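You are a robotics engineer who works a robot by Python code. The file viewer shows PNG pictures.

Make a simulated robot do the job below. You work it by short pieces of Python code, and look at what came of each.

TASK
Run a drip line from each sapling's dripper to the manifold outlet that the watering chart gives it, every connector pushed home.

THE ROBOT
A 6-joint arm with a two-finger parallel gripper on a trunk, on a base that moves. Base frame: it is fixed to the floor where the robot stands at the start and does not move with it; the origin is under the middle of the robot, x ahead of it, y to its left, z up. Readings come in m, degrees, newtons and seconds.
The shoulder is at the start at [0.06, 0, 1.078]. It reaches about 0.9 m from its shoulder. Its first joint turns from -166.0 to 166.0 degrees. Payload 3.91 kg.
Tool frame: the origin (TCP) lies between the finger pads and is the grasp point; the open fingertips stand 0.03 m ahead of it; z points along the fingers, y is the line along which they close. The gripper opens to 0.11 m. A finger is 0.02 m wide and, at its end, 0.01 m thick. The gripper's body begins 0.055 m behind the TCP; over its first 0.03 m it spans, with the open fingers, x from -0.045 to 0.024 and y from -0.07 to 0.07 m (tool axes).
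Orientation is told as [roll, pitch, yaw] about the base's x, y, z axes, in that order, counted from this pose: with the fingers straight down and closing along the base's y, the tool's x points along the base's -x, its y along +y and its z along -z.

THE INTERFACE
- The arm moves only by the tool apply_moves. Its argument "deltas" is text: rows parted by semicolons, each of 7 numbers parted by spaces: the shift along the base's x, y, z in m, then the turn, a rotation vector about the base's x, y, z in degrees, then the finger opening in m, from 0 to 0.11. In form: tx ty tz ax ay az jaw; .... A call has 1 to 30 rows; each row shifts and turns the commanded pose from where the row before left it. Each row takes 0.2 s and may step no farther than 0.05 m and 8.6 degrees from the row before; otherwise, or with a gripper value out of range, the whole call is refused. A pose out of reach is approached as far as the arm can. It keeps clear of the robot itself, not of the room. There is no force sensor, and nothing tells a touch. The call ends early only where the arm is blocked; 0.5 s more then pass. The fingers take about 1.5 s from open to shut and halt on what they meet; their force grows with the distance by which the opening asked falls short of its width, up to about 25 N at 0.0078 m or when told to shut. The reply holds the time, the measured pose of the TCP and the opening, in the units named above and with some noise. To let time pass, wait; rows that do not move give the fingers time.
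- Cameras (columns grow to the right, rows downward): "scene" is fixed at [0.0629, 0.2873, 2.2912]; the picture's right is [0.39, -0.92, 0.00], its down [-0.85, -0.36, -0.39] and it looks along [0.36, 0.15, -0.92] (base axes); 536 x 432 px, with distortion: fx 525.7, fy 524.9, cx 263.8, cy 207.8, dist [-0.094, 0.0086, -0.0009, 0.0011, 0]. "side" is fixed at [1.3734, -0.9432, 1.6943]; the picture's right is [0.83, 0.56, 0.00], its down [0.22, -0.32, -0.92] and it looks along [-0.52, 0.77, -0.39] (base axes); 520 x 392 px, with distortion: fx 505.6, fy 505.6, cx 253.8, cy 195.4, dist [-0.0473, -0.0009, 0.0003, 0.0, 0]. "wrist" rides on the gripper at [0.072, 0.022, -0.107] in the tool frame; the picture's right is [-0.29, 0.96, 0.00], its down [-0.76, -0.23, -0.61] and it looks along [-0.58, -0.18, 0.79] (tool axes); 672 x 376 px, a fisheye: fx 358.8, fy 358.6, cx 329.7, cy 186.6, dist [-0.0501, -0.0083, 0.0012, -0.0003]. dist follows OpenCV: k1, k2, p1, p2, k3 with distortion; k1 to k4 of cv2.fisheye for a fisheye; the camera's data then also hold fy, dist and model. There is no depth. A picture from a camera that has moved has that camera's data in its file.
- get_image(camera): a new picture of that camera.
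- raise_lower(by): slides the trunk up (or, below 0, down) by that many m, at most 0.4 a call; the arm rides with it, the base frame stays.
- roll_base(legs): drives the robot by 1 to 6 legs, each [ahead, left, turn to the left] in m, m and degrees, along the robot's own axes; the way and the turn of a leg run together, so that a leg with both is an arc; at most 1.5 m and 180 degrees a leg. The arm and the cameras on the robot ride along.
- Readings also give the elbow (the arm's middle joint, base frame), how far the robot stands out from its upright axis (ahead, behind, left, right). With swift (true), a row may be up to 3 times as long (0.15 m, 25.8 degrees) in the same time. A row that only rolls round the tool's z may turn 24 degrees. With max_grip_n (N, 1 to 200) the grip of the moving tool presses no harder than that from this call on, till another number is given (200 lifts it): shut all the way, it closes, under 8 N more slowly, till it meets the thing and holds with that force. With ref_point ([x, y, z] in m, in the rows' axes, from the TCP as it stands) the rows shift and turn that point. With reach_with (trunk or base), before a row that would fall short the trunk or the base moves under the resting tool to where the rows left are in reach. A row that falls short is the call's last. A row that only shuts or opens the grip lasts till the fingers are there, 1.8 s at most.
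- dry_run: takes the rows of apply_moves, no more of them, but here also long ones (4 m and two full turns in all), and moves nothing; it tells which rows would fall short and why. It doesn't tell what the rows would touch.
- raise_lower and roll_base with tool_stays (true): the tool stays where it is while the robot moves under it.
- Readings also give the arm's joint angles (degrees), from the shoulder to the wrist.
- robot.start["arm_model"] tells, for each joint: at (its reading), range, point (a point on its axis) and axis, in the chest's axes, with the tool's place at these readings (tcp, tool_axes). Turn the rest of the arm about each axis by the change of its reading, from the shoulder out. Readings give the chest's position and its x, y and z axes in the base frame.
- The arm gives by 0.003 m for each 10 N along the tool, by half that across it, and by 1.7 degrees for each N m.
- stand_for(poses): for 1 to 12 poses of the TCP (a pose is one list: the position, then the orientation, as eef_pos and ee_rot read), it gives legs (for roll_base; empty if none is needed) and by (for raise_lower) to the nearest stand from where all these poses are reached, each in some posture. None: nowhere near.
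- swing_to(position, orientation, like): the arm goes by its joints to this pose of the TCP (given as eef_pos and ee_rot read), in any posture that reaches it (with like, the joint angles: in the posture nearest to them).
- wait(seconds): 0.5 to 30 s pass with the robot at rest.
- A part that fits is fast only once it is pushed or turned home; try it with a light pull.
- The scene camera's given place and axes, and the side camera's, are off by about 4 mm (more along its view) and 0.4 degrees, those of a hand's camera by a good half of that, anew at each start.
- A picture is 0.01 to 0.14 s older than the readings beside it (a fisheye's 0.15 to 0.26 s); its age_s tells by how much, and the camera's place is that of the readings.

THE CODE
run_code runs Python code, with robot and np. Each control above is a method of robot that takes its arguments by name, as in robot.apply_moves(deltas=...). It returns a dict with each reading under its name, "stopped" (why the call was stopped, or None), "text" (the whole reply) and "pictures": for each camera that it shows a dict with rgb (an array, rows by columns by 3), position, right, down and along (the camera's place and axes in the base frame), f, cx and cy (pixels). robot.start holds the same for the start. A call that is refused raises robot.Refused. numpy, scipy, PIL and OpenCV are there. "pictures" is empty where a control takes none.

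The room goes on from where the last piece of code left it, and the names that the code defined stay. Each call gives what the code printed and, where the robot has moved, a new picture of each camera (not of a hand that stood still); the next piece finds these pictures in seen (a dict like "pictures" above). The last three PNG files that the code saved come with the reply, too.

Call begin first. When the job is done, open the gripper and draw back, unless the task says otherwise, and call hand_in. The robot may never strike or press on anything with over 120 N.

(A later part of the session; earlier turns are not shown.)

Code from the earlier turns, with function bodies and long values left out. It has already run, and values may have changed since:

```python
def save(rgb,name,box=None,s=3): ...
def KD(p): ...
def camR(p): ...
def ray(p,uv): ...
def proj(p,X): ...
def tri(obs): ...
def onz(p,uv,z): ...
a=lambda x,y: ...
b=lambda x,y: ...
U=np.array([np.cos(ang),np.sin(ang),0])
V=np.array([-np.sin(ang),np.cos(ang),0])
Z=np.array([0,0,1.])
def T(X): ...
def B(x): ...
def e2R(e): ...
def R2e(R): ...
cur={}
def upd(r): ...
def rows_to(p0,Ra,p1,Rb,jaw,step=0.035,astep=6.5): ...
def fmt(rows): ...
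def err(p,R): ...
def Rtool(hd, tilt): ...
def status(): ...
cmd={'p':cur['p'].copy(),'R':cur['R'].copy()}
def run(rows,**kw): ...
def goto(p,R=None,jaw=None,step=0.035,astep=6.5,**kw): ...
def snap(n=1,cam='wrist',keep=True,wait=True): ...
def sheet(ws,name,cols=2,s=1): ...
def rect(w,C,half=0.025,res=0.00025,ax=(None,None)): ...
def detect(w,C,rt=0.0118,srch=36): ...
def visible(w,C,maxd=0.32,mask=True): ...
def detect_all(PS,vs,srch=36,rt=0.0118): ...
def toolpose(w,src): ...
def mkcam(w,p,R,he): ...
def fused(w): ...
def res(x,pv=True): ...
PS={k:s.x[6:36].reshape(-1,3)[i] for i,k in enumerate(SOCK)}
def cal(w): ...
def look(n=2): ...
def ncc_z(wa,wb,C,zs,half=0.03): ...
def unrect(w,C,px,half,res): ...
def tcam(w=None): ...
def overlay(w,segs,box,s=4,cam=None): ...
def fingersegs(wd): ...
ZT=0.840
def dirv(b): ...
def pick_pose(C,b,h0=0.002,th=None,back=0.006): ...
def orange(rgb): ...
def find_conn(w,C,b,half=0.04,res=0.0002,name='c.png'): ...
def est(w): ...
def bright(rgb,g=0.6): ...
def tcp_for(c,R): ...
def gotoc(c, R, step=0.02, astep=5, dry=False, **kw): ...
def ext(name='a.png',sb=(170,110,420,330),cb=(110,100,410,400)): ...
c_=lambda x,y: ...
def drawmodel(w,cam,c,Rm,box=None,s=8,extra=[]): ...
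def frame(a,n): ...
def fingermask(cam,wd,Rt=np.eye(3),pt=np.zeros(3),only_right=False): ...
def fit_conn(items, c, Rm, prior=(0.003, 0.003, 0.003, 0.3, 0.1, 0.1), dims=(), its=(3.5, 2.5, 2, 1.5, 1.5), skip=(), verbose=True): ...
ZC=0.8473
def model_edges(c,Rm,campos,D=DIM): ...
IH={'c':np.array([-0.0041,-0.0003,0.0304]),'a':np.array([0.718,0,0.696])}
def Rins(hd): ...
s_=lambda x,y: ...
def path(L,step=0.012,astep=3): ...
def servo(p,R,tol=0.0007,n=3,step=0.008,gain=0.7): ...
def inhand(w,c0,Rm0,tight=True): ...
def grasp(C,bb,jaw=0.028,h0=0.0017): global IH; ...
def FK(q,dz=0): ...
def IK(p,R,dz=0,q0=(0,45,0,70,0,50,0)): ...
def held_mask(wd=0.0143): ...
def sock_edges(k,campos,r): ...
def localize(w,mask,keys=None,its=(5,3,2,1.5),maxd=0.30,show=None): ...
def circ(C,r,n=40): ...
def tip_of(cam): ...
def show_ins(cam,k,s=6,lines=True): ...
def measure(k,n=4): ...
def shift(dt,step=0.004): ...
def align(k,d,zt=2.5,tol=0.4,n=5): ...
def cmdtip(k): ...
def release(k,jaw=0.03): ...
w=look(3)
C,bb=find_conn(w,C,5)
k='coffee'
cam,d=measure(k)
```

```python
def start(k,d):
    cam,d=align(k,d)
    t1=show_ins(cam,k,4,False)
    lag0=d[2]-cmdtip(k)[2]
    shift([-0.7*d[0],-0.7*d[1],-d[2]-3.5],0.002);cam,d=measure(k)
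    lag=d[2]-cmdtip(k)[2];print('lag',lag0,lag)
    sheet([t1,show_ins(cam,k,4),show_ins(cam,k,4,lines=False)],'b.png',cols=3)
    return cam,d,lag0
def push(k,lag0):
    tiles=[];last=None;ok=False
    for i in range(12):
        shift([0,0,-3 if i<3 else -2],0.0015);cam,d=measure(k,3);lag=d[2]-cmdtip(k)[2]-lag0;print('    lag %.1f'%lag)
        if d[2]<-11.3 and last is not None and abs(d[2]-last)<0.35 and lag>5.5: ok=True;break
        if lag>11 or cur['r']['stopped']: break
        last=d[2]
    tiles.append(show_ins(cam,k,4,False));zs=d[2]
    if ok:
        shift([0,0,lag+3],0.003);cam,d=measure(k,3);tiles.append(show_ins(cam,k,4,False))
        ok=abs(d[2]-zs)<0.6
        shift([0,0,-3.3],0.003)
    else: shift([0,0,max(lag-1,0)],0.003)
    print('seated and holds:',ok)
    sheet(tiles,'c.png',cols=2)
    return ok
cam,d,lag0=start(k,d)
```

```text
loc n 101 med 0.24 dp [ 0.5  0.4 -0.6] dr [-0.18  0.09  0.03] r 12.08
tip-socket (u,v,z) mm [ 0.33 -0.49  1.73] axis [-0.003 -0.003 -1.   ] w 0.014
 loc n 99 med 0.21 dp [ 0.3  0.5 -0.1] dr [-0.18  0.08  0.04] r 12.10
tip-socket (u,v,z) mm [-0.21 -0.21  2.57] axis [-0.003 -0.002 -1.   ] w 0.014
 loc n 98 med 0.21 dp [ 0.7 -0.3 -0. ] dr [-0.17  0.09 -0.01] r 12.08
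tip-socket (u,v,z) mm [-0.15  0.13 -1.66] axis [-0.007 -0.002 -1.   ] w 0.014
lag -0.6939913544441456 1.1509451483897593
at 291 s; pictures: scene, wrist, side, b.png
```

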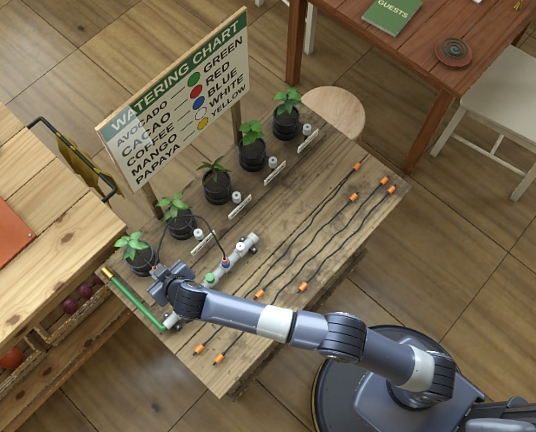

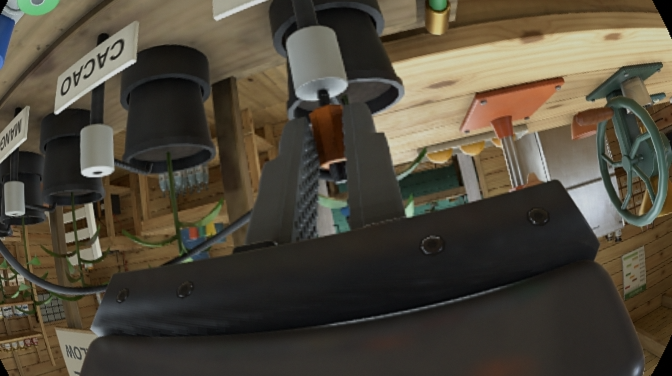

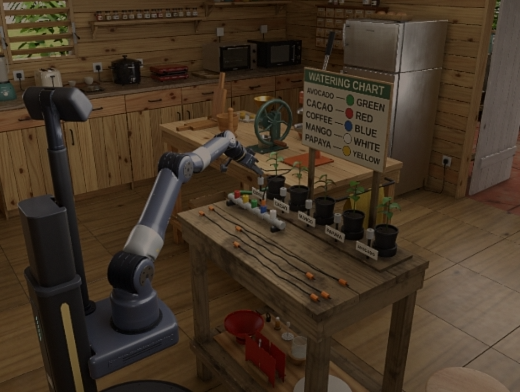

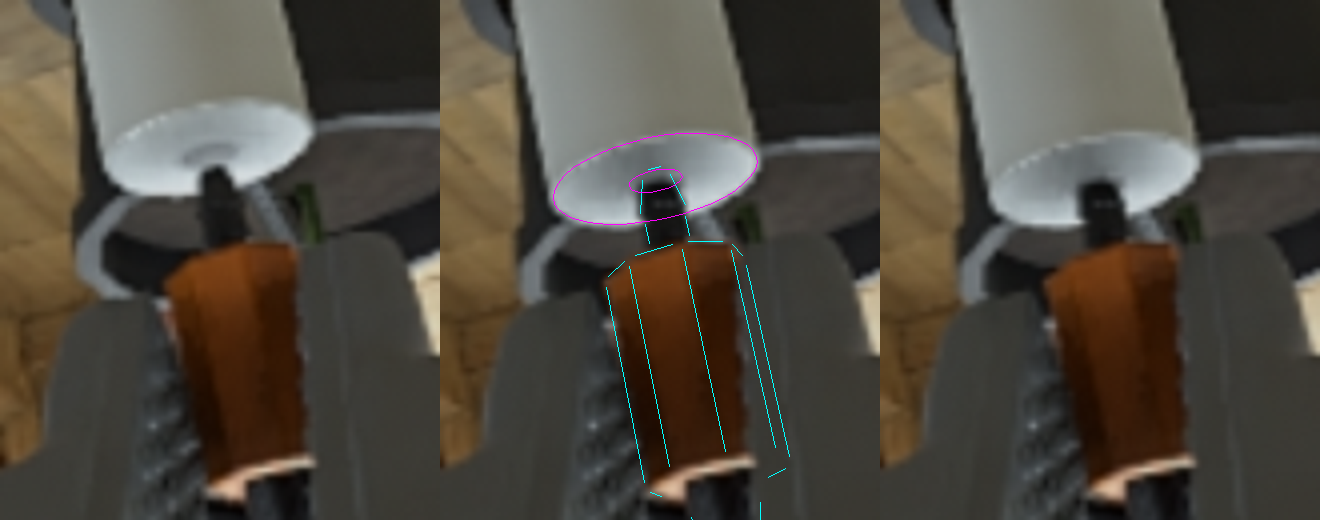

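```python
ok=push(k,lag0)
```

```text
loc n 96 med 0.32 dp [0.  0.2 0.2] dr [-0.16  0.08  0.04] r 12.07
tip-socket (u,v,z) mm [-0.18 -0.16 -3.64] axis [-0.007  0.002 -1.   ] w 0.014
    lag 2.9
 loc n 97 med 0.31 dp [-0.2  0.2  0.4] dr [-0.18 -0.05  0.11] r 11.96
tip-socket (u,v,z) mm [-0.25 -0.33 -6.02] axis [-0.003  0.002 -1.   ] w 0.014
    lag 3.5
 loc n 92 med 0.22 dp [0.6 0.4 0.7] dr [-0.15  0.04  0.08] r 12.05
tip-socket (u,v,z) mm [-0.21 -0.12 -6.79] axis [-0.004  0.008 -1.   ] w 0.014
    lag 5.7
 loc n 93 med 0.27 dp [ 0.5 -0.3  0.5] dr [-0.19 -0.08  0.04] r 11.97
tip-socket (u,v,z) mm [-0.19 -0.16 -7.97] axis [-0.003  0.008 -1.   ] w 0.014
    lag 6.5
 loc n 92 med 0.28 dp [ 0.1 -0.   0.9] dr [-0.13 -0.11  0.06] r 12.02
tip-socket (u,v,z) mm [-0.14 -0.1  -8.41] axis [-0.003  0.011 -1.   ] w 0.014
    lag 8.1
 loc n 87 med 0.31 dp [0.3 0.3 1.2] dr [-0.12 -0.1   0.05] r 11.99
tip-socket (u,v,z) mm [ -0.22  -0.15 -12.3 ] axis [-0.005  0.009 -1.   ] w 0.014
    lag 6.2
 loc n 89 med 0.32 dp [0.3 0.3 1.5] dr [-0.13 -0.12  0.05] r 11.98
tip-socket (u,v,z) mm [ -0.26  -0.17 -12.33] axis [-0.005  0.01  -1.   ] w 0.014
    lag 8.2
 loc n 89 med 0.28 dp [ 0.2  0.3 -1.3] dr [-0.18  0.1   0.1 ] r 11.99
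tip-socket (u,v,z) mm [ -0.14  -0.42 -11.73] axis [-0.005 -0.007 -1.   ] w 0.014
seated and holds: False
at 302 s; pictures: scene, wrist, side, c.png
```

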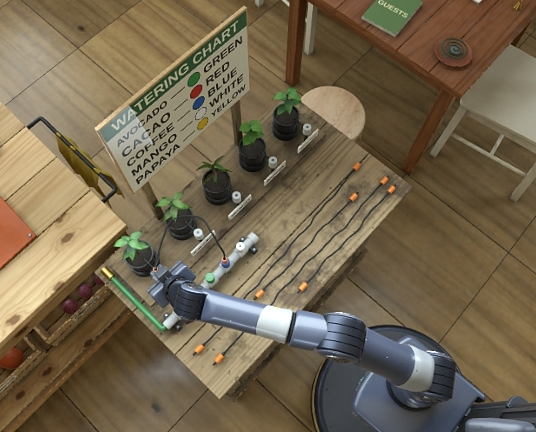

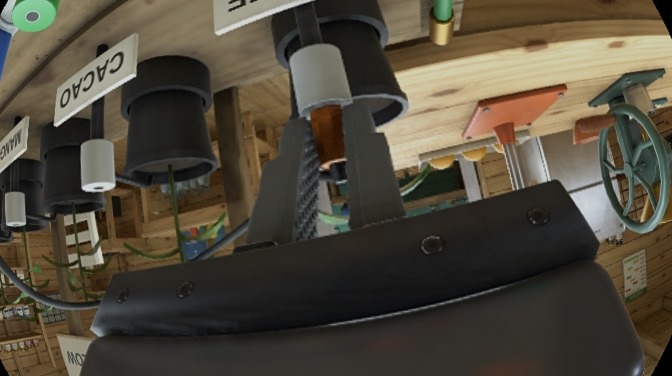

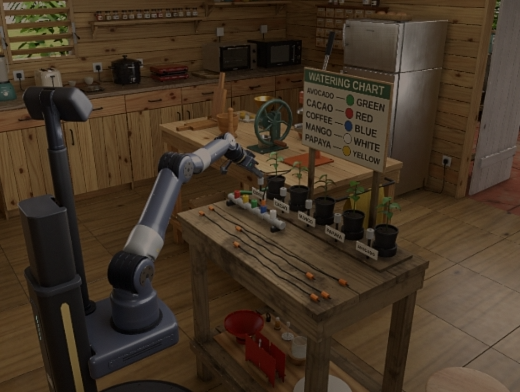

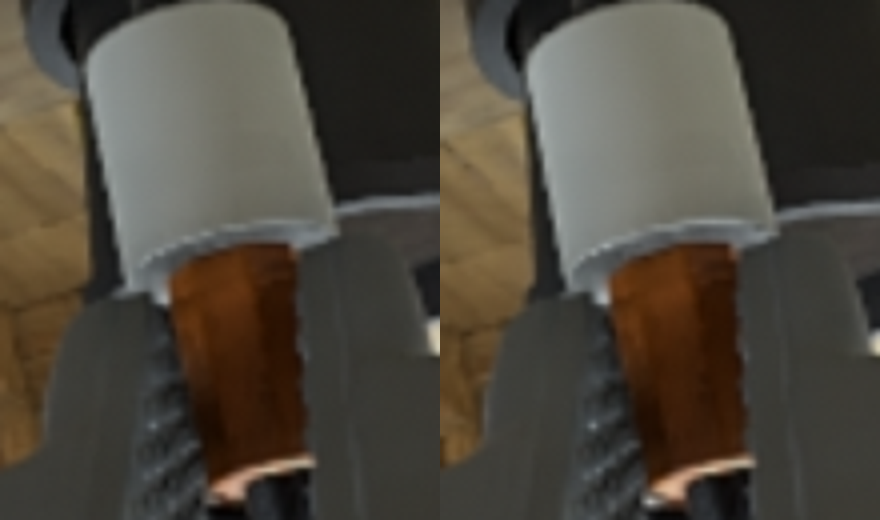

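```python
shift([0,0,-6],0.002);cam,d=measure(k);shift([0,0,5.5],0.003);cam,d=measure(k)
w=release(k);save(w['rgb'],'b.png',(240,20,420,200),5)
goto(B([0.15,0.14,1.07]),Rtool(85,30),jaw=0.08)
w1=look(3)
goto(B([0.30,0.10,1.08]),Rtool(90,30));w2=look(3)
sheet([w1,w2],'c.png')
sd,sc=ext(sb=(150,120,400,330));status()
```

```text
loc n 87 med 0.29 dp [ 0.2 -0.2  0.6] dr [-0.14 -0.06  0.01] r 12.03
tip-socket (u,v,z) mm [ -0.23  -0.08 -12.24] axis [-0.001  0.008 -1.   ] w 0.014
 loc n 88 med 0.28 dp [0.2 0.2 0.1] dr [-0.14  0.03  0.06] r 12.05
tip-socket (u,v,z) mm [ -0.19  -0.28 -11.77] axis [-0.003 -0.002 -1.   ] w 0.014
t 312.0 tcp(table) [0.3026 0.1003 1.0812] rot [0.2, -30.2, 69.7] w 0.0796 q [-14.5, 11.6, 0.0, 73.8, -8.5, 65.7, 17.5]
at 312 s; pictures: scene, wrist, side, b.png, c.png, a.png
```

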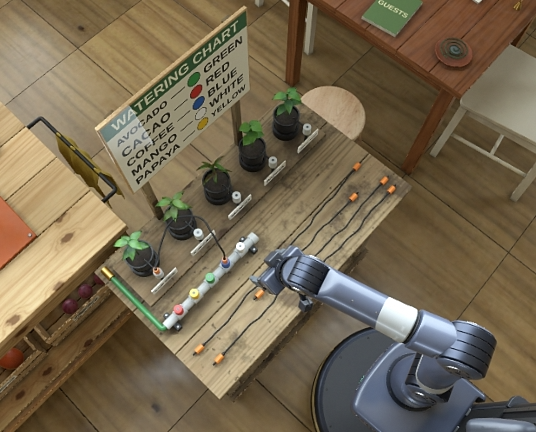

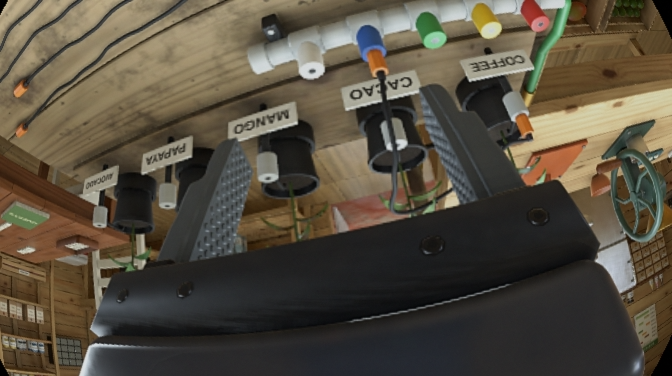

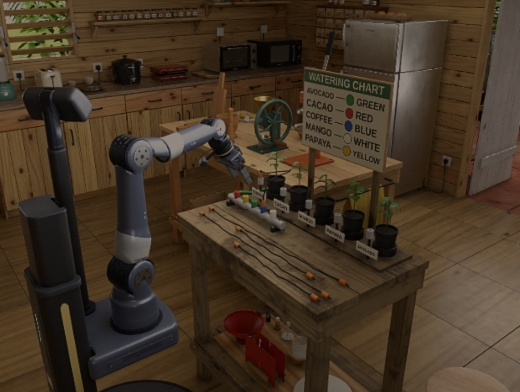

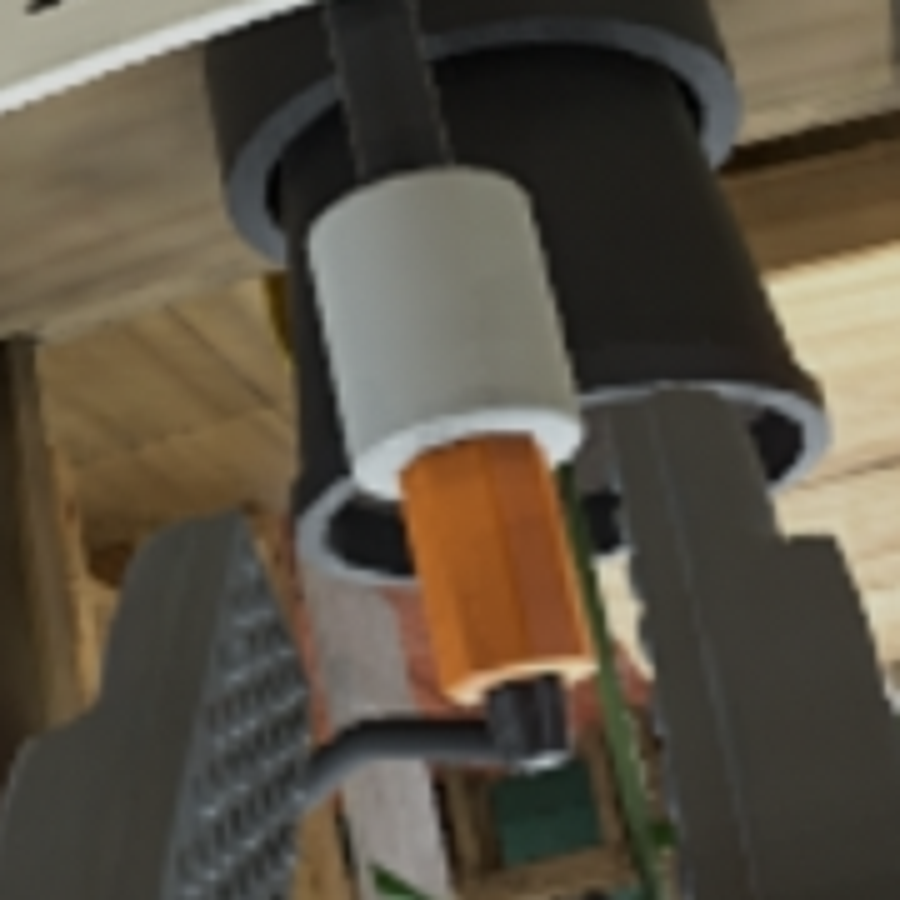

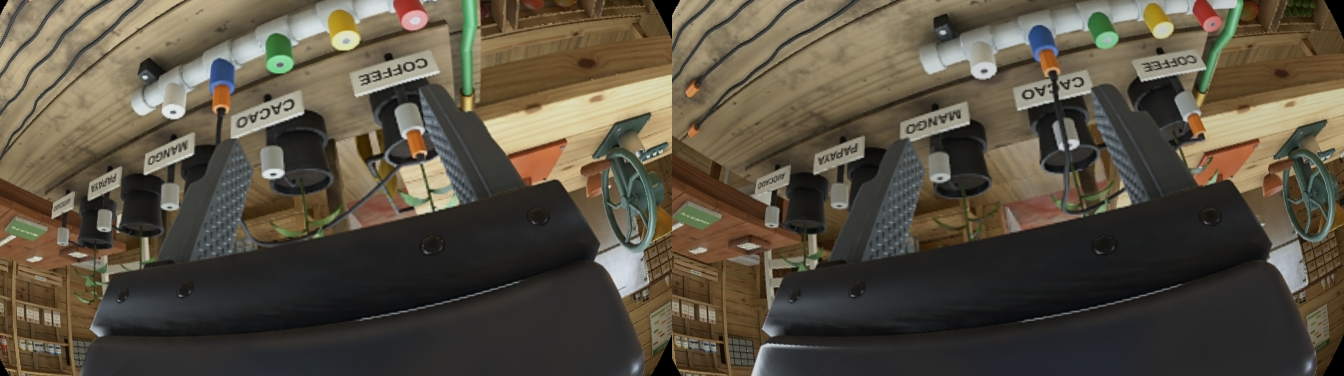

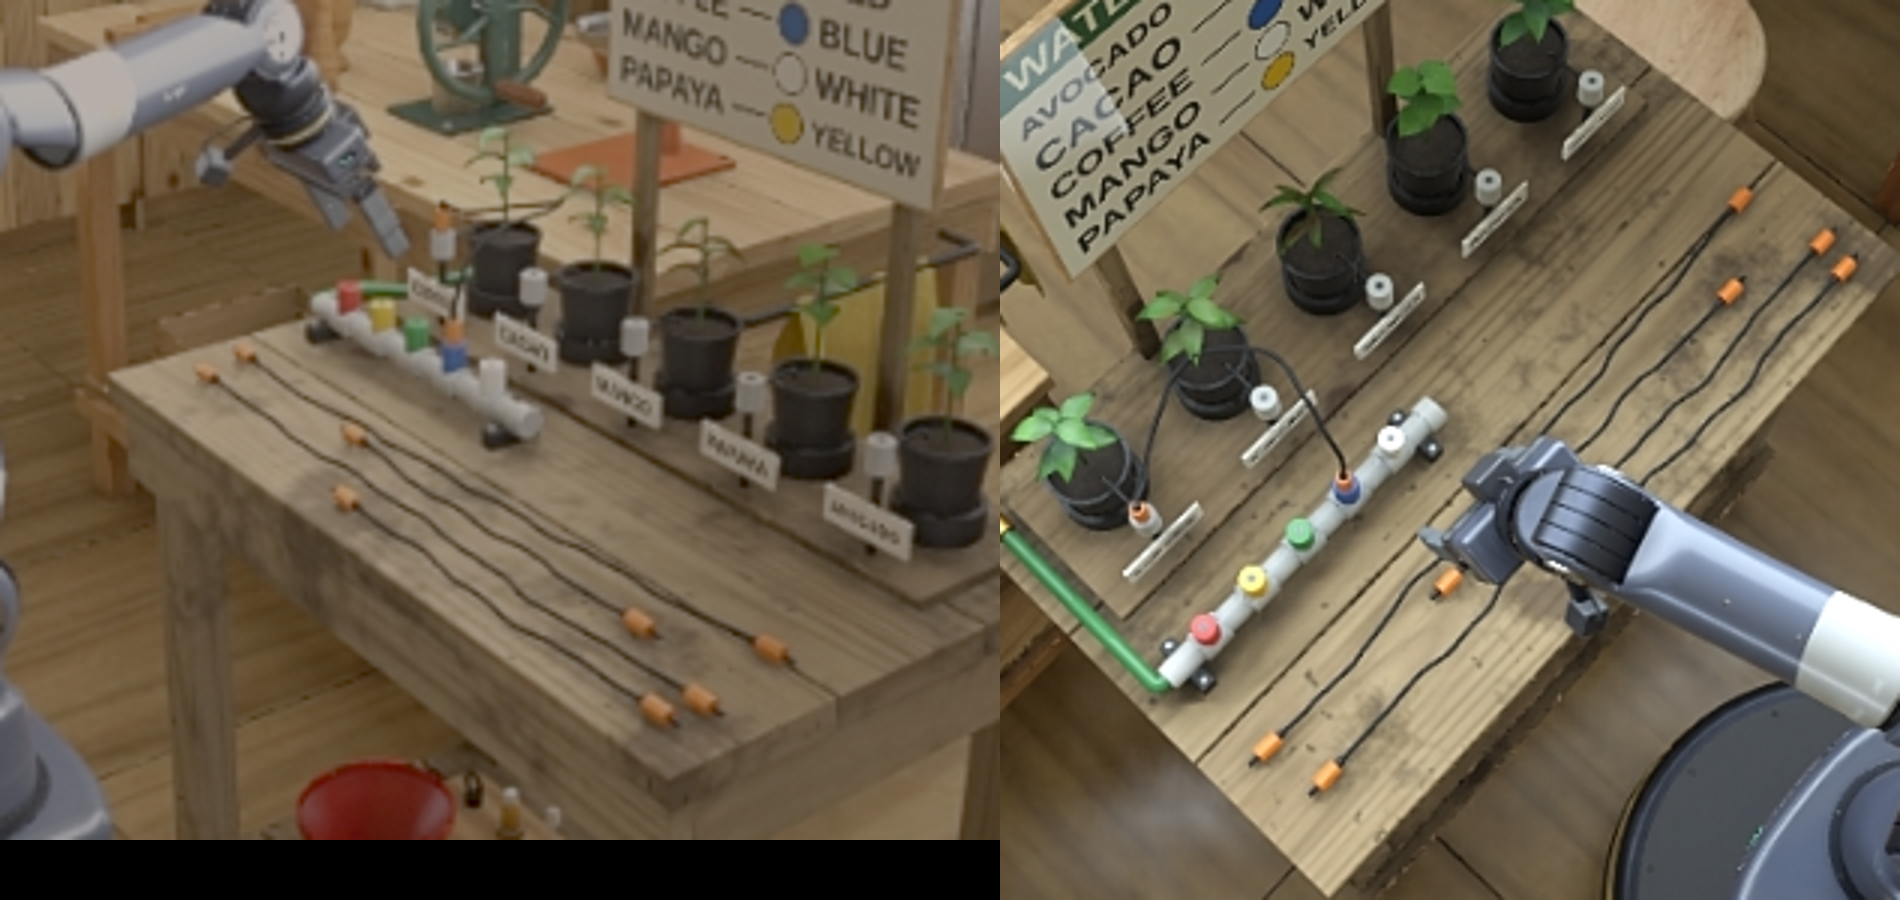

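```python
def dense(pl,n=20):
    pl=np.array(pl,float);return np.vstack([pl[i]+np.linspace(0,1,n)[:,None]*(pl[i+1]-pl[i]) for i in range(len(pl)-1)])
def curve3d(scpts,others,z0=0.93,z1=1.12):
    out=[]
    for q in scpts:
        zs=np.arange(z0,z1,0.001);Xs=np.array([onz(sc,c_(*q),z) for z in zs]);cost=0
        for w_,pl in others:
            uv=proj(w_,Xs);D=dense(pl);cost=cost+np.minimum(np.linalg.norm(uv[:,None]-D[None],axis=2).min(1),15)
        j=cost.argmin();out.append(Xs[j]);print(T(Xs[j]),round(cost[j],1))
    return np.array(out)
s_=lambda x,y:(150+(x+.5)/4-.5,120+(y+.5)/4-.5)
LB=curve3d([(1341,465),(1330,430),(1310,395),(1290,365),(1260,350),(1220,348),(1185,358),(1170,385),(1155,425),(1143,470)],
 [(w2,[(382,80),(387,120),(393,160),(392,195),(396,210),(413,210),(433,198),(470,165),(500,146),(529,140)]),(w1,[(219,112),(217,135),(228,190),(245,232),(260,244),(290,240),(330,222),(370,190),(400,165),(420,156)])])
```

```text
[0.2699 0.2369 0.951 ] 1.5
[0.2767 0.2517 1.003 ] 5.7
[0.2838 0.2806 1.023 ] 5.8
[0.2911 0.3121 1.025 ] 6.1
[0.2823 0.3396 1.029 ] 1.2
[0.2616 0.3699 1.02  ] 1.6
[0.2365 0.3912 1.006 ] 1.4
[0.2118 0.3871 0.994 ] 3.5
[0.1786 0.3741 0.982 ] 5.2
[0.1431 0.3517 0.981 ] 1.1
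at 312 s; pictures: none, as the robot has not moved
```

```python
def hover(x,b,h=0.05,jaw=0.032):
    C=B([x[0],x[1],ZC]);p,R=pick_pose(C,b)
    goto(p+Z*h,R,jaw=jaw);w=look(3);return find_conn(w,C,b)
goto(B([0.31,0.10,1.03]),Rtool(45,-10),jaw=0.032)
C,bb=hover([0.276,0.114],180);status()
```

```text
conn [0.2744 0.1149 0.8473] head 178.75 width 16.1 len 27.0
t 317.6 tcp(table) [0.2956 0.1121 0.9207] rot [0.0, 44.8, -20.4] w 0.0321 q [5.5, 34.1, 0.0, 77.4, 46.2, 77.5, 71.8]
at 318 s; pictures: scene, wrist, side, c.png
```

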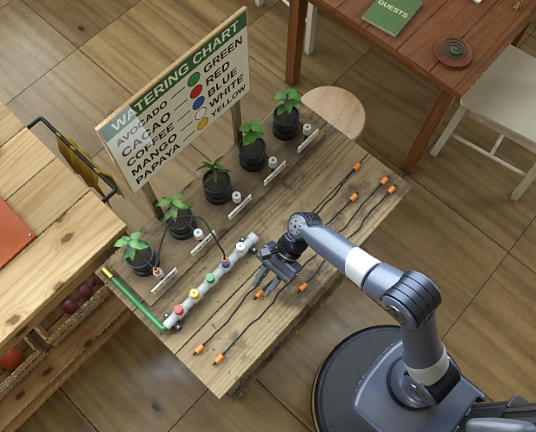

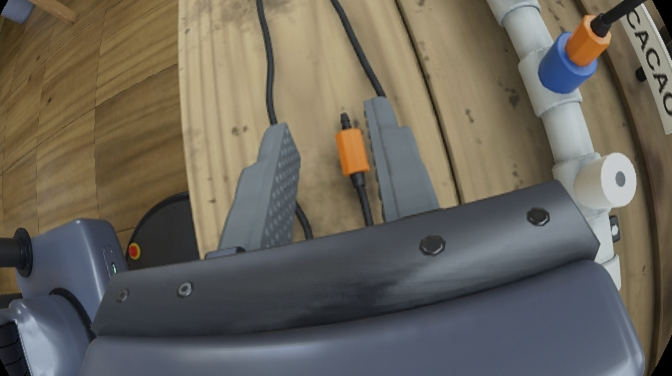

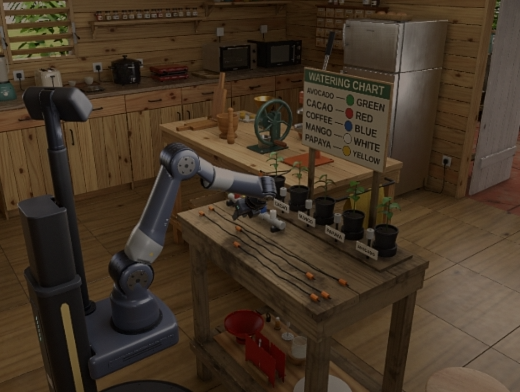

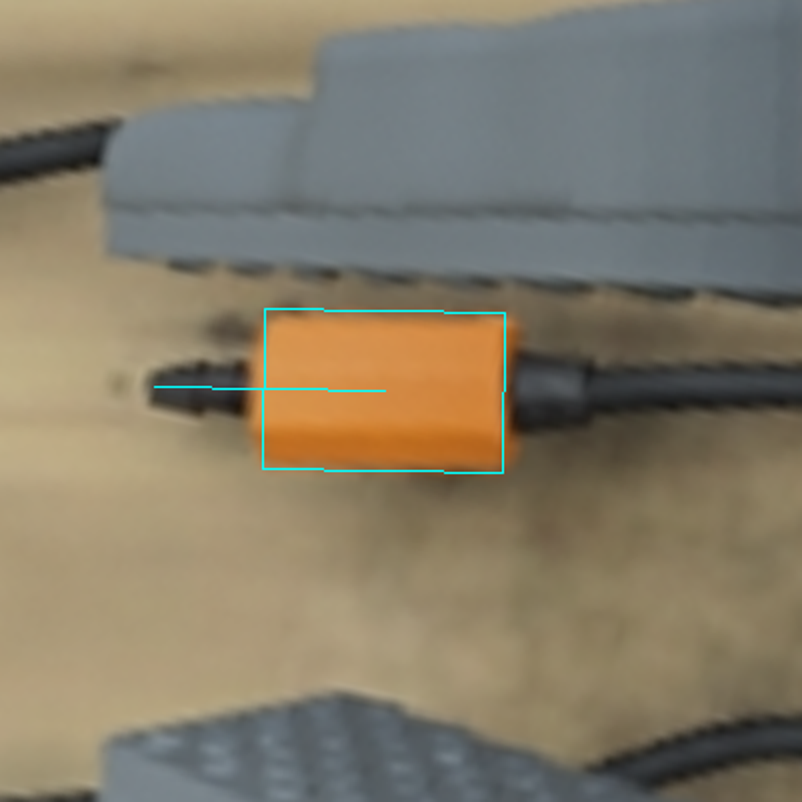

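```python
wa,wb=grasp(C,bb,jaw=0.024)
k='white'
ok=path([([0.275,0.115,0.89],0,-45),([0.295,0.12,0.95],20,-5),([0.305,0.16,0.965],55,25)],0.012,4)
gotoc(PS[k]+Z*(0.0244+0.025)-V*0.025,Rins(90),step=0.012,astep=4)
gotoc(PS[k]+Z*(0.0244+0.010),Rins(90),step=0.008)
cam,d=measure(k);inhand(cam,IH['c'],IH['R'])
sheet([show_ins(cam,k,5),show_ins(cam,k,5,lines=False)],'c.png');sd,sc=ext(sb=(150,120,400,330));status()
```

```text
conn [0.2738 0.1149 0.8473] head 178.0 width 16.0 len 27.1
servo err [-0.3431 -0.1531 -0.2163] [-0.2594 -0.1967 -0.1035]
at grasp [ 0.0412 -0.0191  1.6243]
width 0.0143
prior [-0.0033 -0.0002  0.0314] [0.7061 0.     0.7081]
n 77 rms 0.35 d(a,n,s)mm [-2.1056  0.0005  0.0795] roll,yaw,pitch [-0.4898  0.6907  0.3724] sd [0.0794 0.1471 0.0452] [0.4115 0.1251 0.2935] {}
n 76 rms 0.31 d(a,n,s)mm [-1.6445 -1.2652 -0.1813] roll,yaw,pitch [0.2823 0.156  2.4815] sd [0.2295 0.5873 0.1156] [0.4358 0.1373 0.5886] {}
in hand [-0.0048 -0.0001  0.0299] [ 0.7106 -0.0121  0.7035]
 loc n 231 med 0.32 dp [ 0.8  0.1 -0. ] dr [-0.11  0.05  0.12] r 11.97
tip-socket (u,v,z) mm [-0.33 -1.71  8.82] axis [-0.001 -0.004 -1.   ] w 0.0143
n 78 rms 0.37 d(a,n,s)mm [-0.0012 -0.0472 -0.0417] roll,yaw,pitch [-0.5874 -0.5297  0.3642] sd [0.0758 0.1469 0.0479] [0.4322 0.1348 0.2981] {}
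t 335.6 tcp(table) [0.3276 0.2088 0.9602] rot [1.0, -45.2, 69.5] w 0.0143 q [-8.5, 25.5, 0.0, 83.0, -13.5, 27.3, 19.2]
at 338 s; pictures: scene, wrist, side, b.png, c.png, a.png
```

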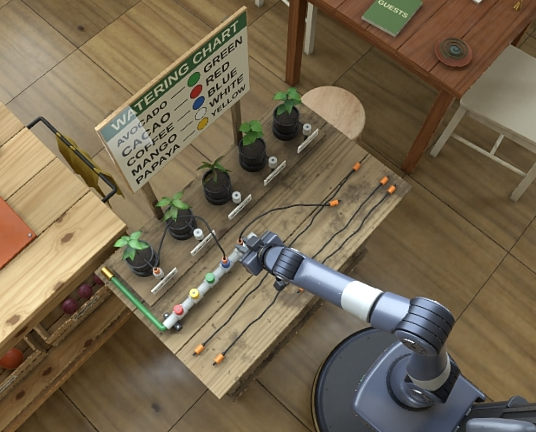

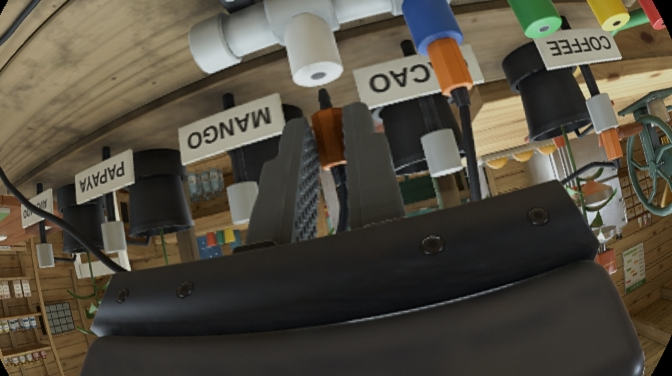

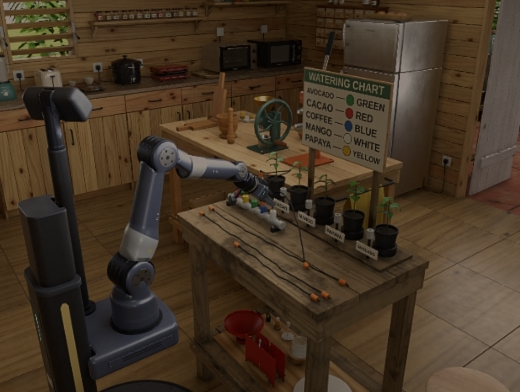

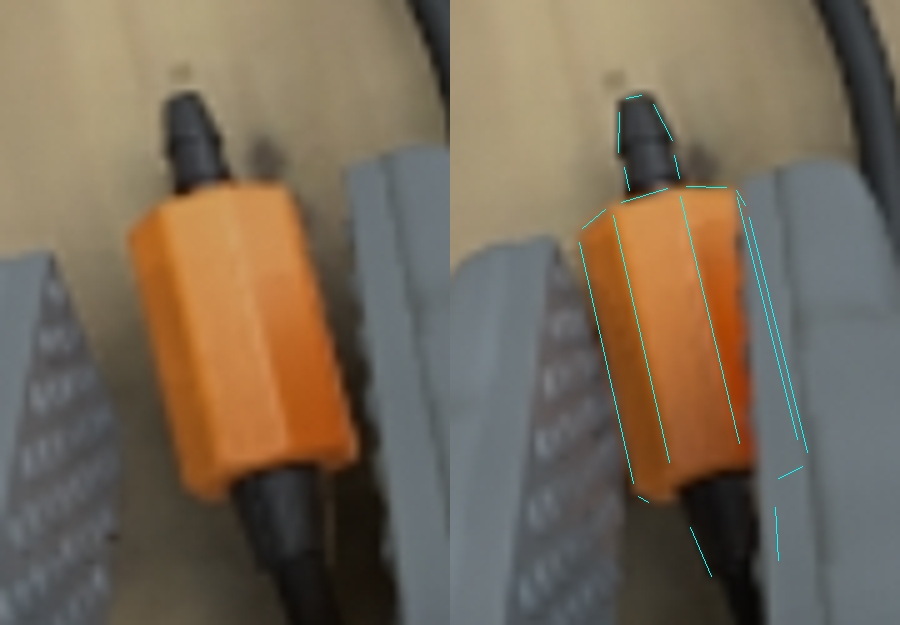

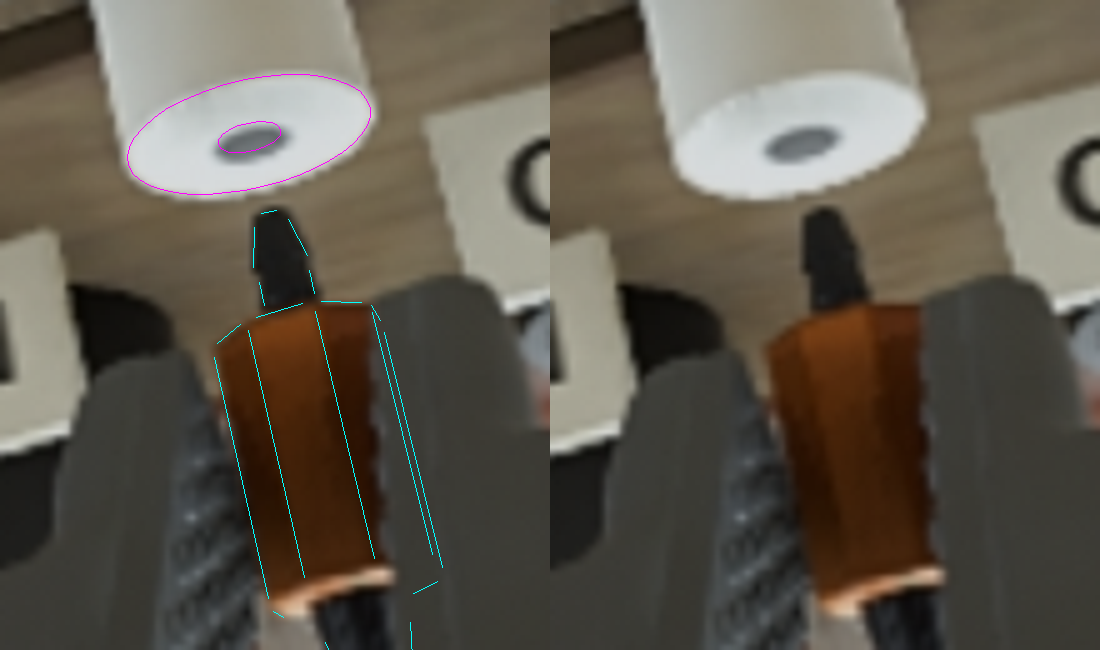

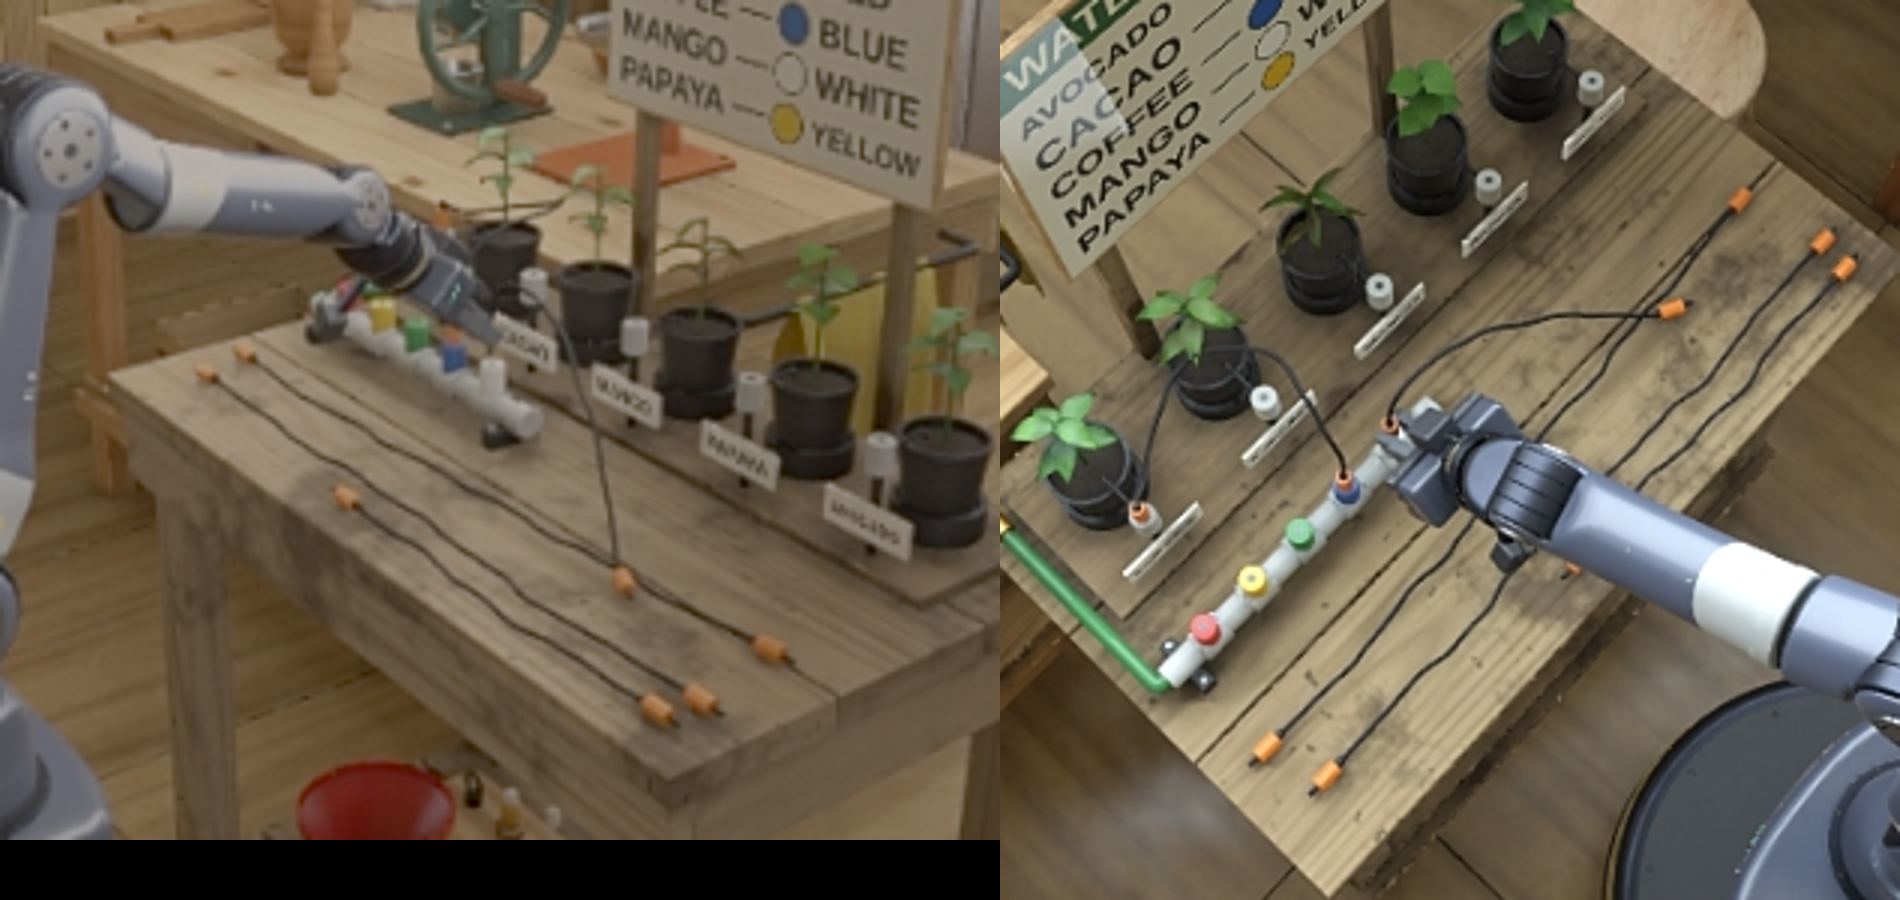

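```python
def push(k,lag0):
    tiles=[];last=None;ok=False
    for i in range(12):
        shift([0,0,-3 if i<3 else -2],0.0015);cam,d=measure(k,3);lag=d[2]-cmdtip(k)[2]-lag0;print('    lag %.1f'%lag)
        if d[2]<-11.3 and last is not None and abs(d[2]-last)<0.35 and lag>5.5: ok=True;break
        if lag>11 or cur['r']['stopped'] or (lag>5 and d[2]>-2.5): break
        last=d[2]
    tiles.append(show_ins(cam,k,4,False));zs=d[2]
    if ok:
        shift([0,0,lag+2.5],0.003);cam,d=measure(k,3);tiles.append(show_ins(cam,k,4,False))
        ok=abs(d[2]-zs)<0.9
        shift([0,0,-8],0.003);cam,d=measure(k,3);tiles.append(show_ins(cam,k,4,False));shift([0,0,4.5],0.003)
    else: shift([0,0,max(lag-1,0)],0.003)
    print('seated and holds:',ok)
    sheet(tiles,'c.png',cols=3)
    return ok
cam,d,lag0=start(k,d)
if d[2]<-1.3: ok=push(k,lag0)
```

```text
loc n 221 med 0.34 dp [-0.5 -0.2 -1.1] dr [-0.27  0.09  0.12] r 11.95
tip-socket (u,v,z) mm [-0.14  0.2   1.44] axis [-0.002 -0.006 -1.   ] w 0.0143
 loc n 218 med 0.37 dp [ 0.   0.3 -0.1] dr [-0.2   0.09  0.09] r 11.94
tip-socket (u,v,z) mm [-0.12  0.2   2.84] axis [-0.002 -0.005 -1.   ] w 0.0143
 loc n 211 med 0.33 dp [ 0.8  0.1 -0.2] dr [-0.29  0.04  0.13] r 11.89
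tip-socket (u,v,z) mm [ 0.06  0.2  -2.62] axis [-0.    -0.008 -1.   ] w 0.0143
lag -1.6873565287295333 -0.8072286561061626
 loc n 209 med 0.36 dp [0.1 0.3 0.4] dr [-0.3   0.06  0.14] r 11.95
tip-socket (u,v,z) mm [ 0.11  0.18 -4.3 ] axis [-0.    -0.005 -1.   ] w 0.0143
    lag 2.2
 loc n 208 med 0.38 dp [0.4 0.3 0.4] dr [-0.29  0.09  0.11] r 11.93
tip-socket (u,v,z) mm [ 0.05  0.15 -6.54] axis [-0.    -0.003 -1.   ] w 0.0143
    lag 3.0
 loc n 201 med 0.38 dp [ 0.2 -0.1  0.3] dr [-0.22  0.11  0.05] r 11.94
tip-socket (u,v,z) mm [ 0.07  0.03 -7.63] axis [-0.002  0.002 -1.   ] w 0.0143
    lag 4.9
 loc n 195 med 0.39 dp [ 0.3 -0.1  1.3] dr [-0.2   0.12  0.09] r 11.98
tip-socket (u,v,z) mm [ 0.08  0.19 -8.07] axis [-0.001  0.004 -1.   ] w 0.0143
    lag 6.4
 loc n 186 med 0.38 dp [ 0.2 -0.2  0.4] dr [-0.2   0.13  0.  ] r 11.99
tip-socket (u,v,z) mm [ -0.02   0.02 -11.45] axis [-0.002  0.002 -1.   ] w 0.0143
    lag 5.0
 loc n 169 med 0.37 dp [ 0.5 -0.4  0.4] dr [-0.24  0.04  0.04] r 11.99
tip-socket (u,v,z) mm [  0.01   0.12 -12.23] axis [-0.     0.004 -1.   ] w 0.0143
    lag 6.3
 loc n 170 med 0.36 dp [-0.1  0.1  1.2] dr [-0.26  0.1   0.12] r 11.95
tip-socket (u,v,z) mm [ -0.03   0.53 -12.52] axis [-0.002  0.008 -1.   ] w 0.0143
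    lag 8.0
 loc n 146 med 0.33 dp [-0.2  0.5 -1.1] dr [-0.02 -0.06  0.1 ] r 11.97
tip-socket (u,v,z) mm [  0.08   0.14 -11.85] axis [-0.   -0.01 -1.  ] w 0.0143
 loc n 162 med 0.36 dp [-0.3  0.   0.4] dr [-0.14  0.02  0.1 ] r 12.00
tip-socket (u,v,z) mm [  0.01   0.61 -12.18] axis [-0.002  0.002 -1.   ] w 0.0143
seated and holds: True
at 356 s; pictures: scene, wrist, side, b.png, c.png
```

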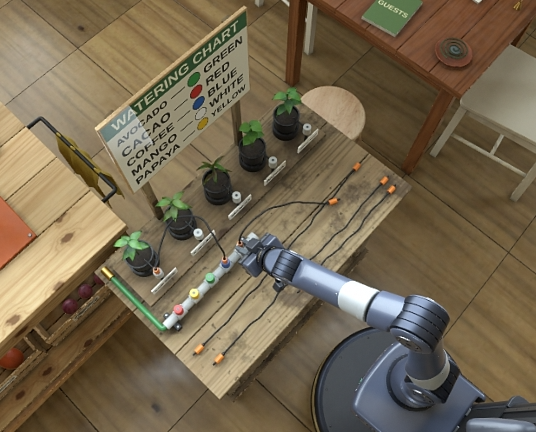

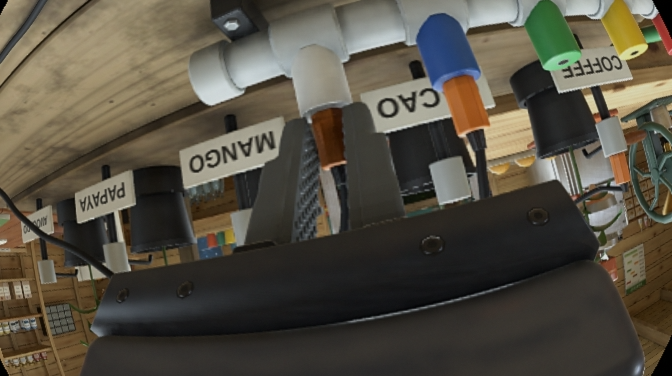

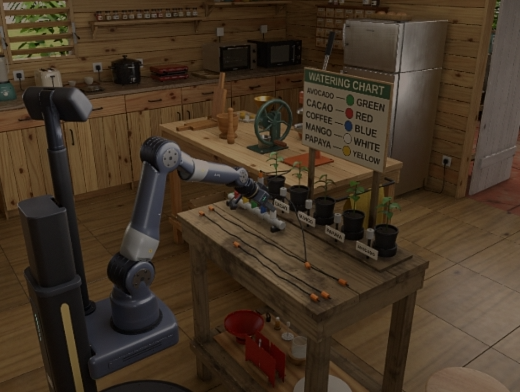

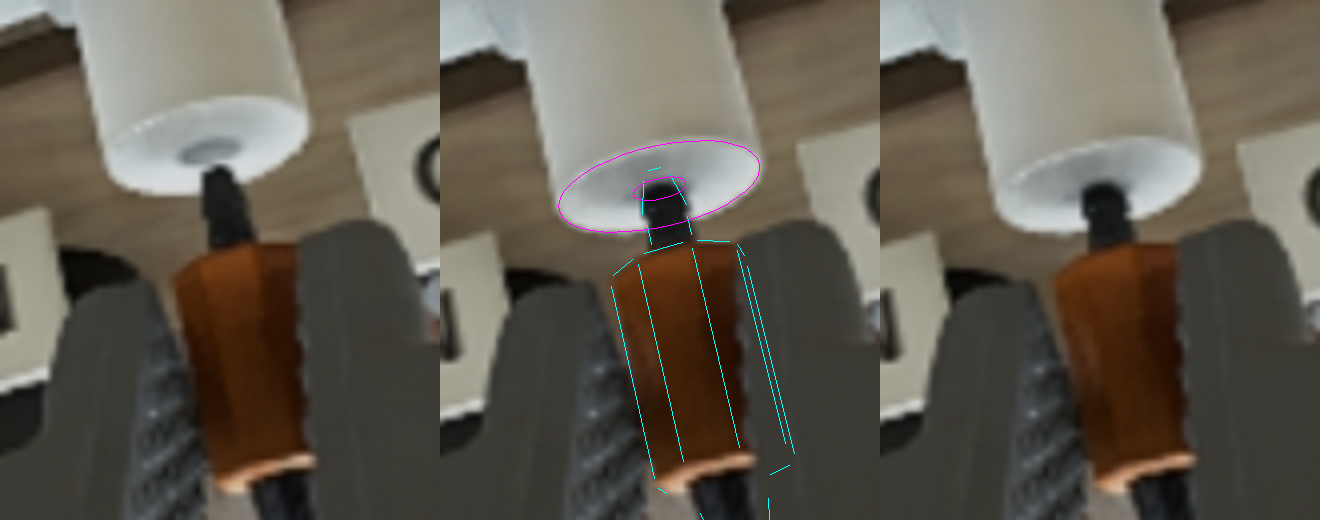

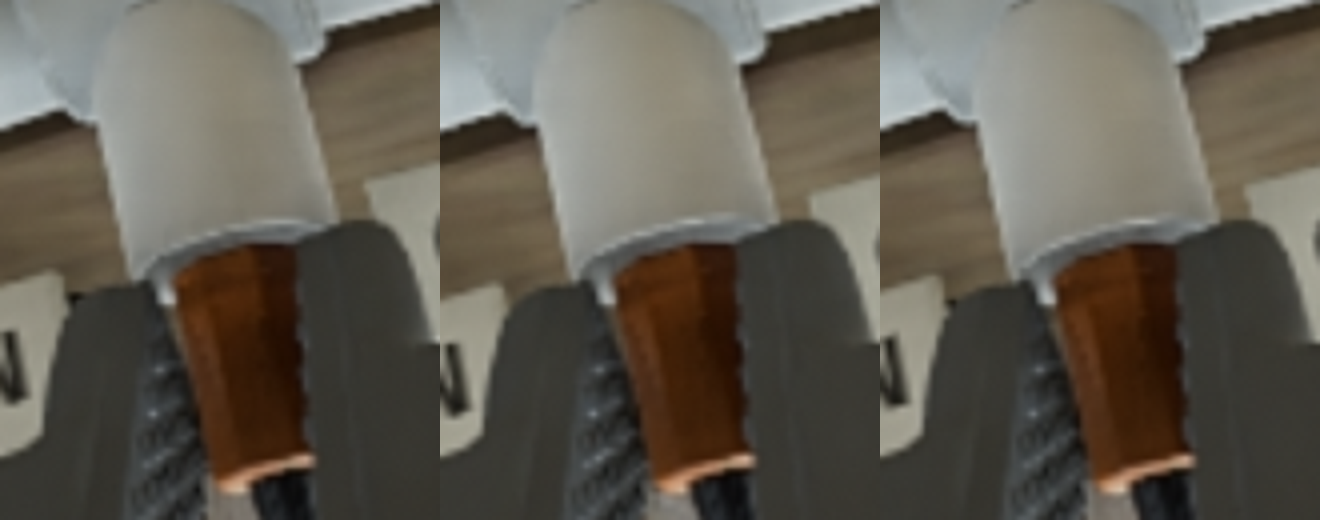

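```python
w=release(k);save(w['rgb'],'b.png',(240,20,420,200),3)
goto(B([0.48,0.08,1.04]),Rtool(120,5),jaw=0.06)
goto(B([0.61,0.13,0.95]),Rtool(160,-35))
w=look(3);C,bb=find_conn(w,B([0.62,0.14,ZC]),-20);status()
```

```text
conn [0.6309 0.1446 0.8473] head -25.75 width 17.1 len 25.9
t 364.4 tcp(table) [0.6079 0.1296 0.9466] rot [0.3, 35.0, 140.0] w 0.0602 q [11.0, 41.5, 0.0, 56.4, -34.3, 89.6, -77.1]
at 364 s; pictures: scene, wrist, side, b.png, c.png
```

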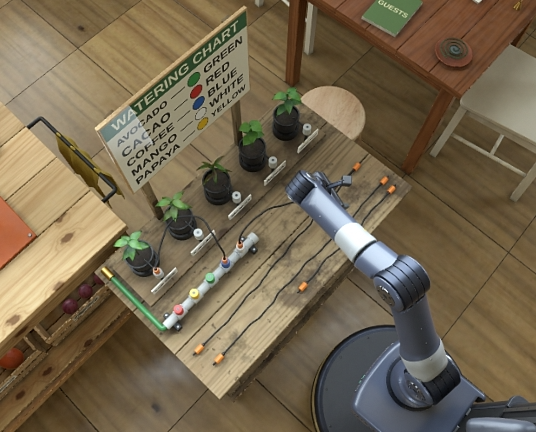

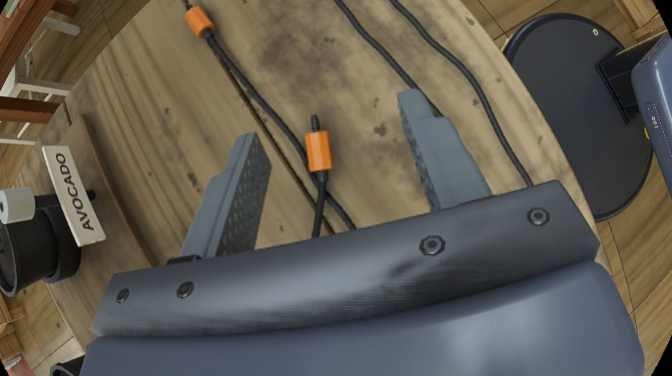

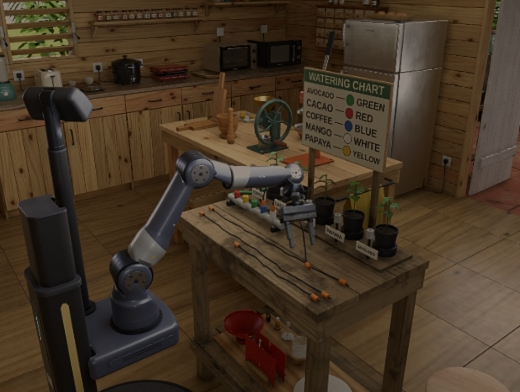

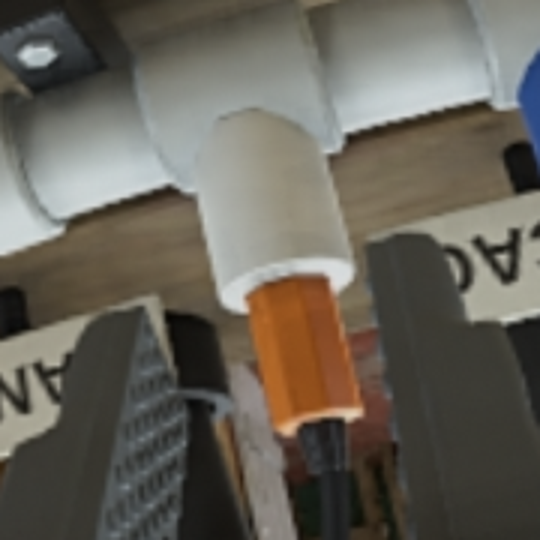

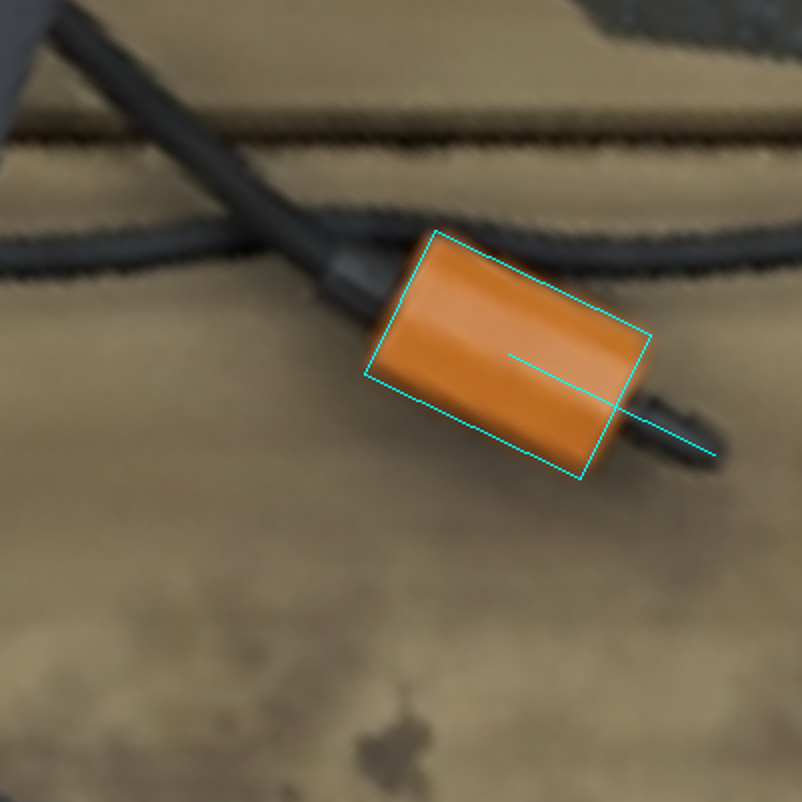

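```python
def sweep(u,v0,v1,hd=90,u1=None):
    R=Rtool(hd,0);p=B([u,v0,ZT+0.0012+0.03])
    goto(p+Z*0.04,R,jaw=0.0)
    w=servo(p+Z*0.008,R,n=2,tol=0.001)
    goto(cmd['p']-Z*0.008,step=0.005)
    goto(cmd['p']+V*(v1-v0)+U*(0 if u1 is None else u1-u),step=0.008)
    goto(cmd['p']-V*0.003*np.sign(v1-v0)+Z*0.04,step=0.015)
    return w
cur['jaw']=0.0;run([[0,0,0,0,0,0,0]])
goto(B([0.66,0.13,0.95]),Rtool(110,0))
w0=sweep(0.677,0.137,0.19,hd=100)
goto(B([0.615,0.14,0.95]),Rtool(160,-35),jaw=0.05)
w=look(3);C,bb=find_conn(w,C,bb);status()
```

```text
servo err [ 0.5066 -0.3126 -0.6816] [-0.1394  0.2684 -0.1073]
conn [0.6307 0.1453 0.8473] head -26.0 width 16.6 len 26.0
t 378.4 tcp(table) [0.6137 0.1398 0.9485] rot [0.4, 35.1, 140.0] w 0.0503 q [11.3, 43.1, 0.0, 53.5, -34.4, 90.6, -78.1]
at 378 s; pictures: scene, wrist, side, c.png
```

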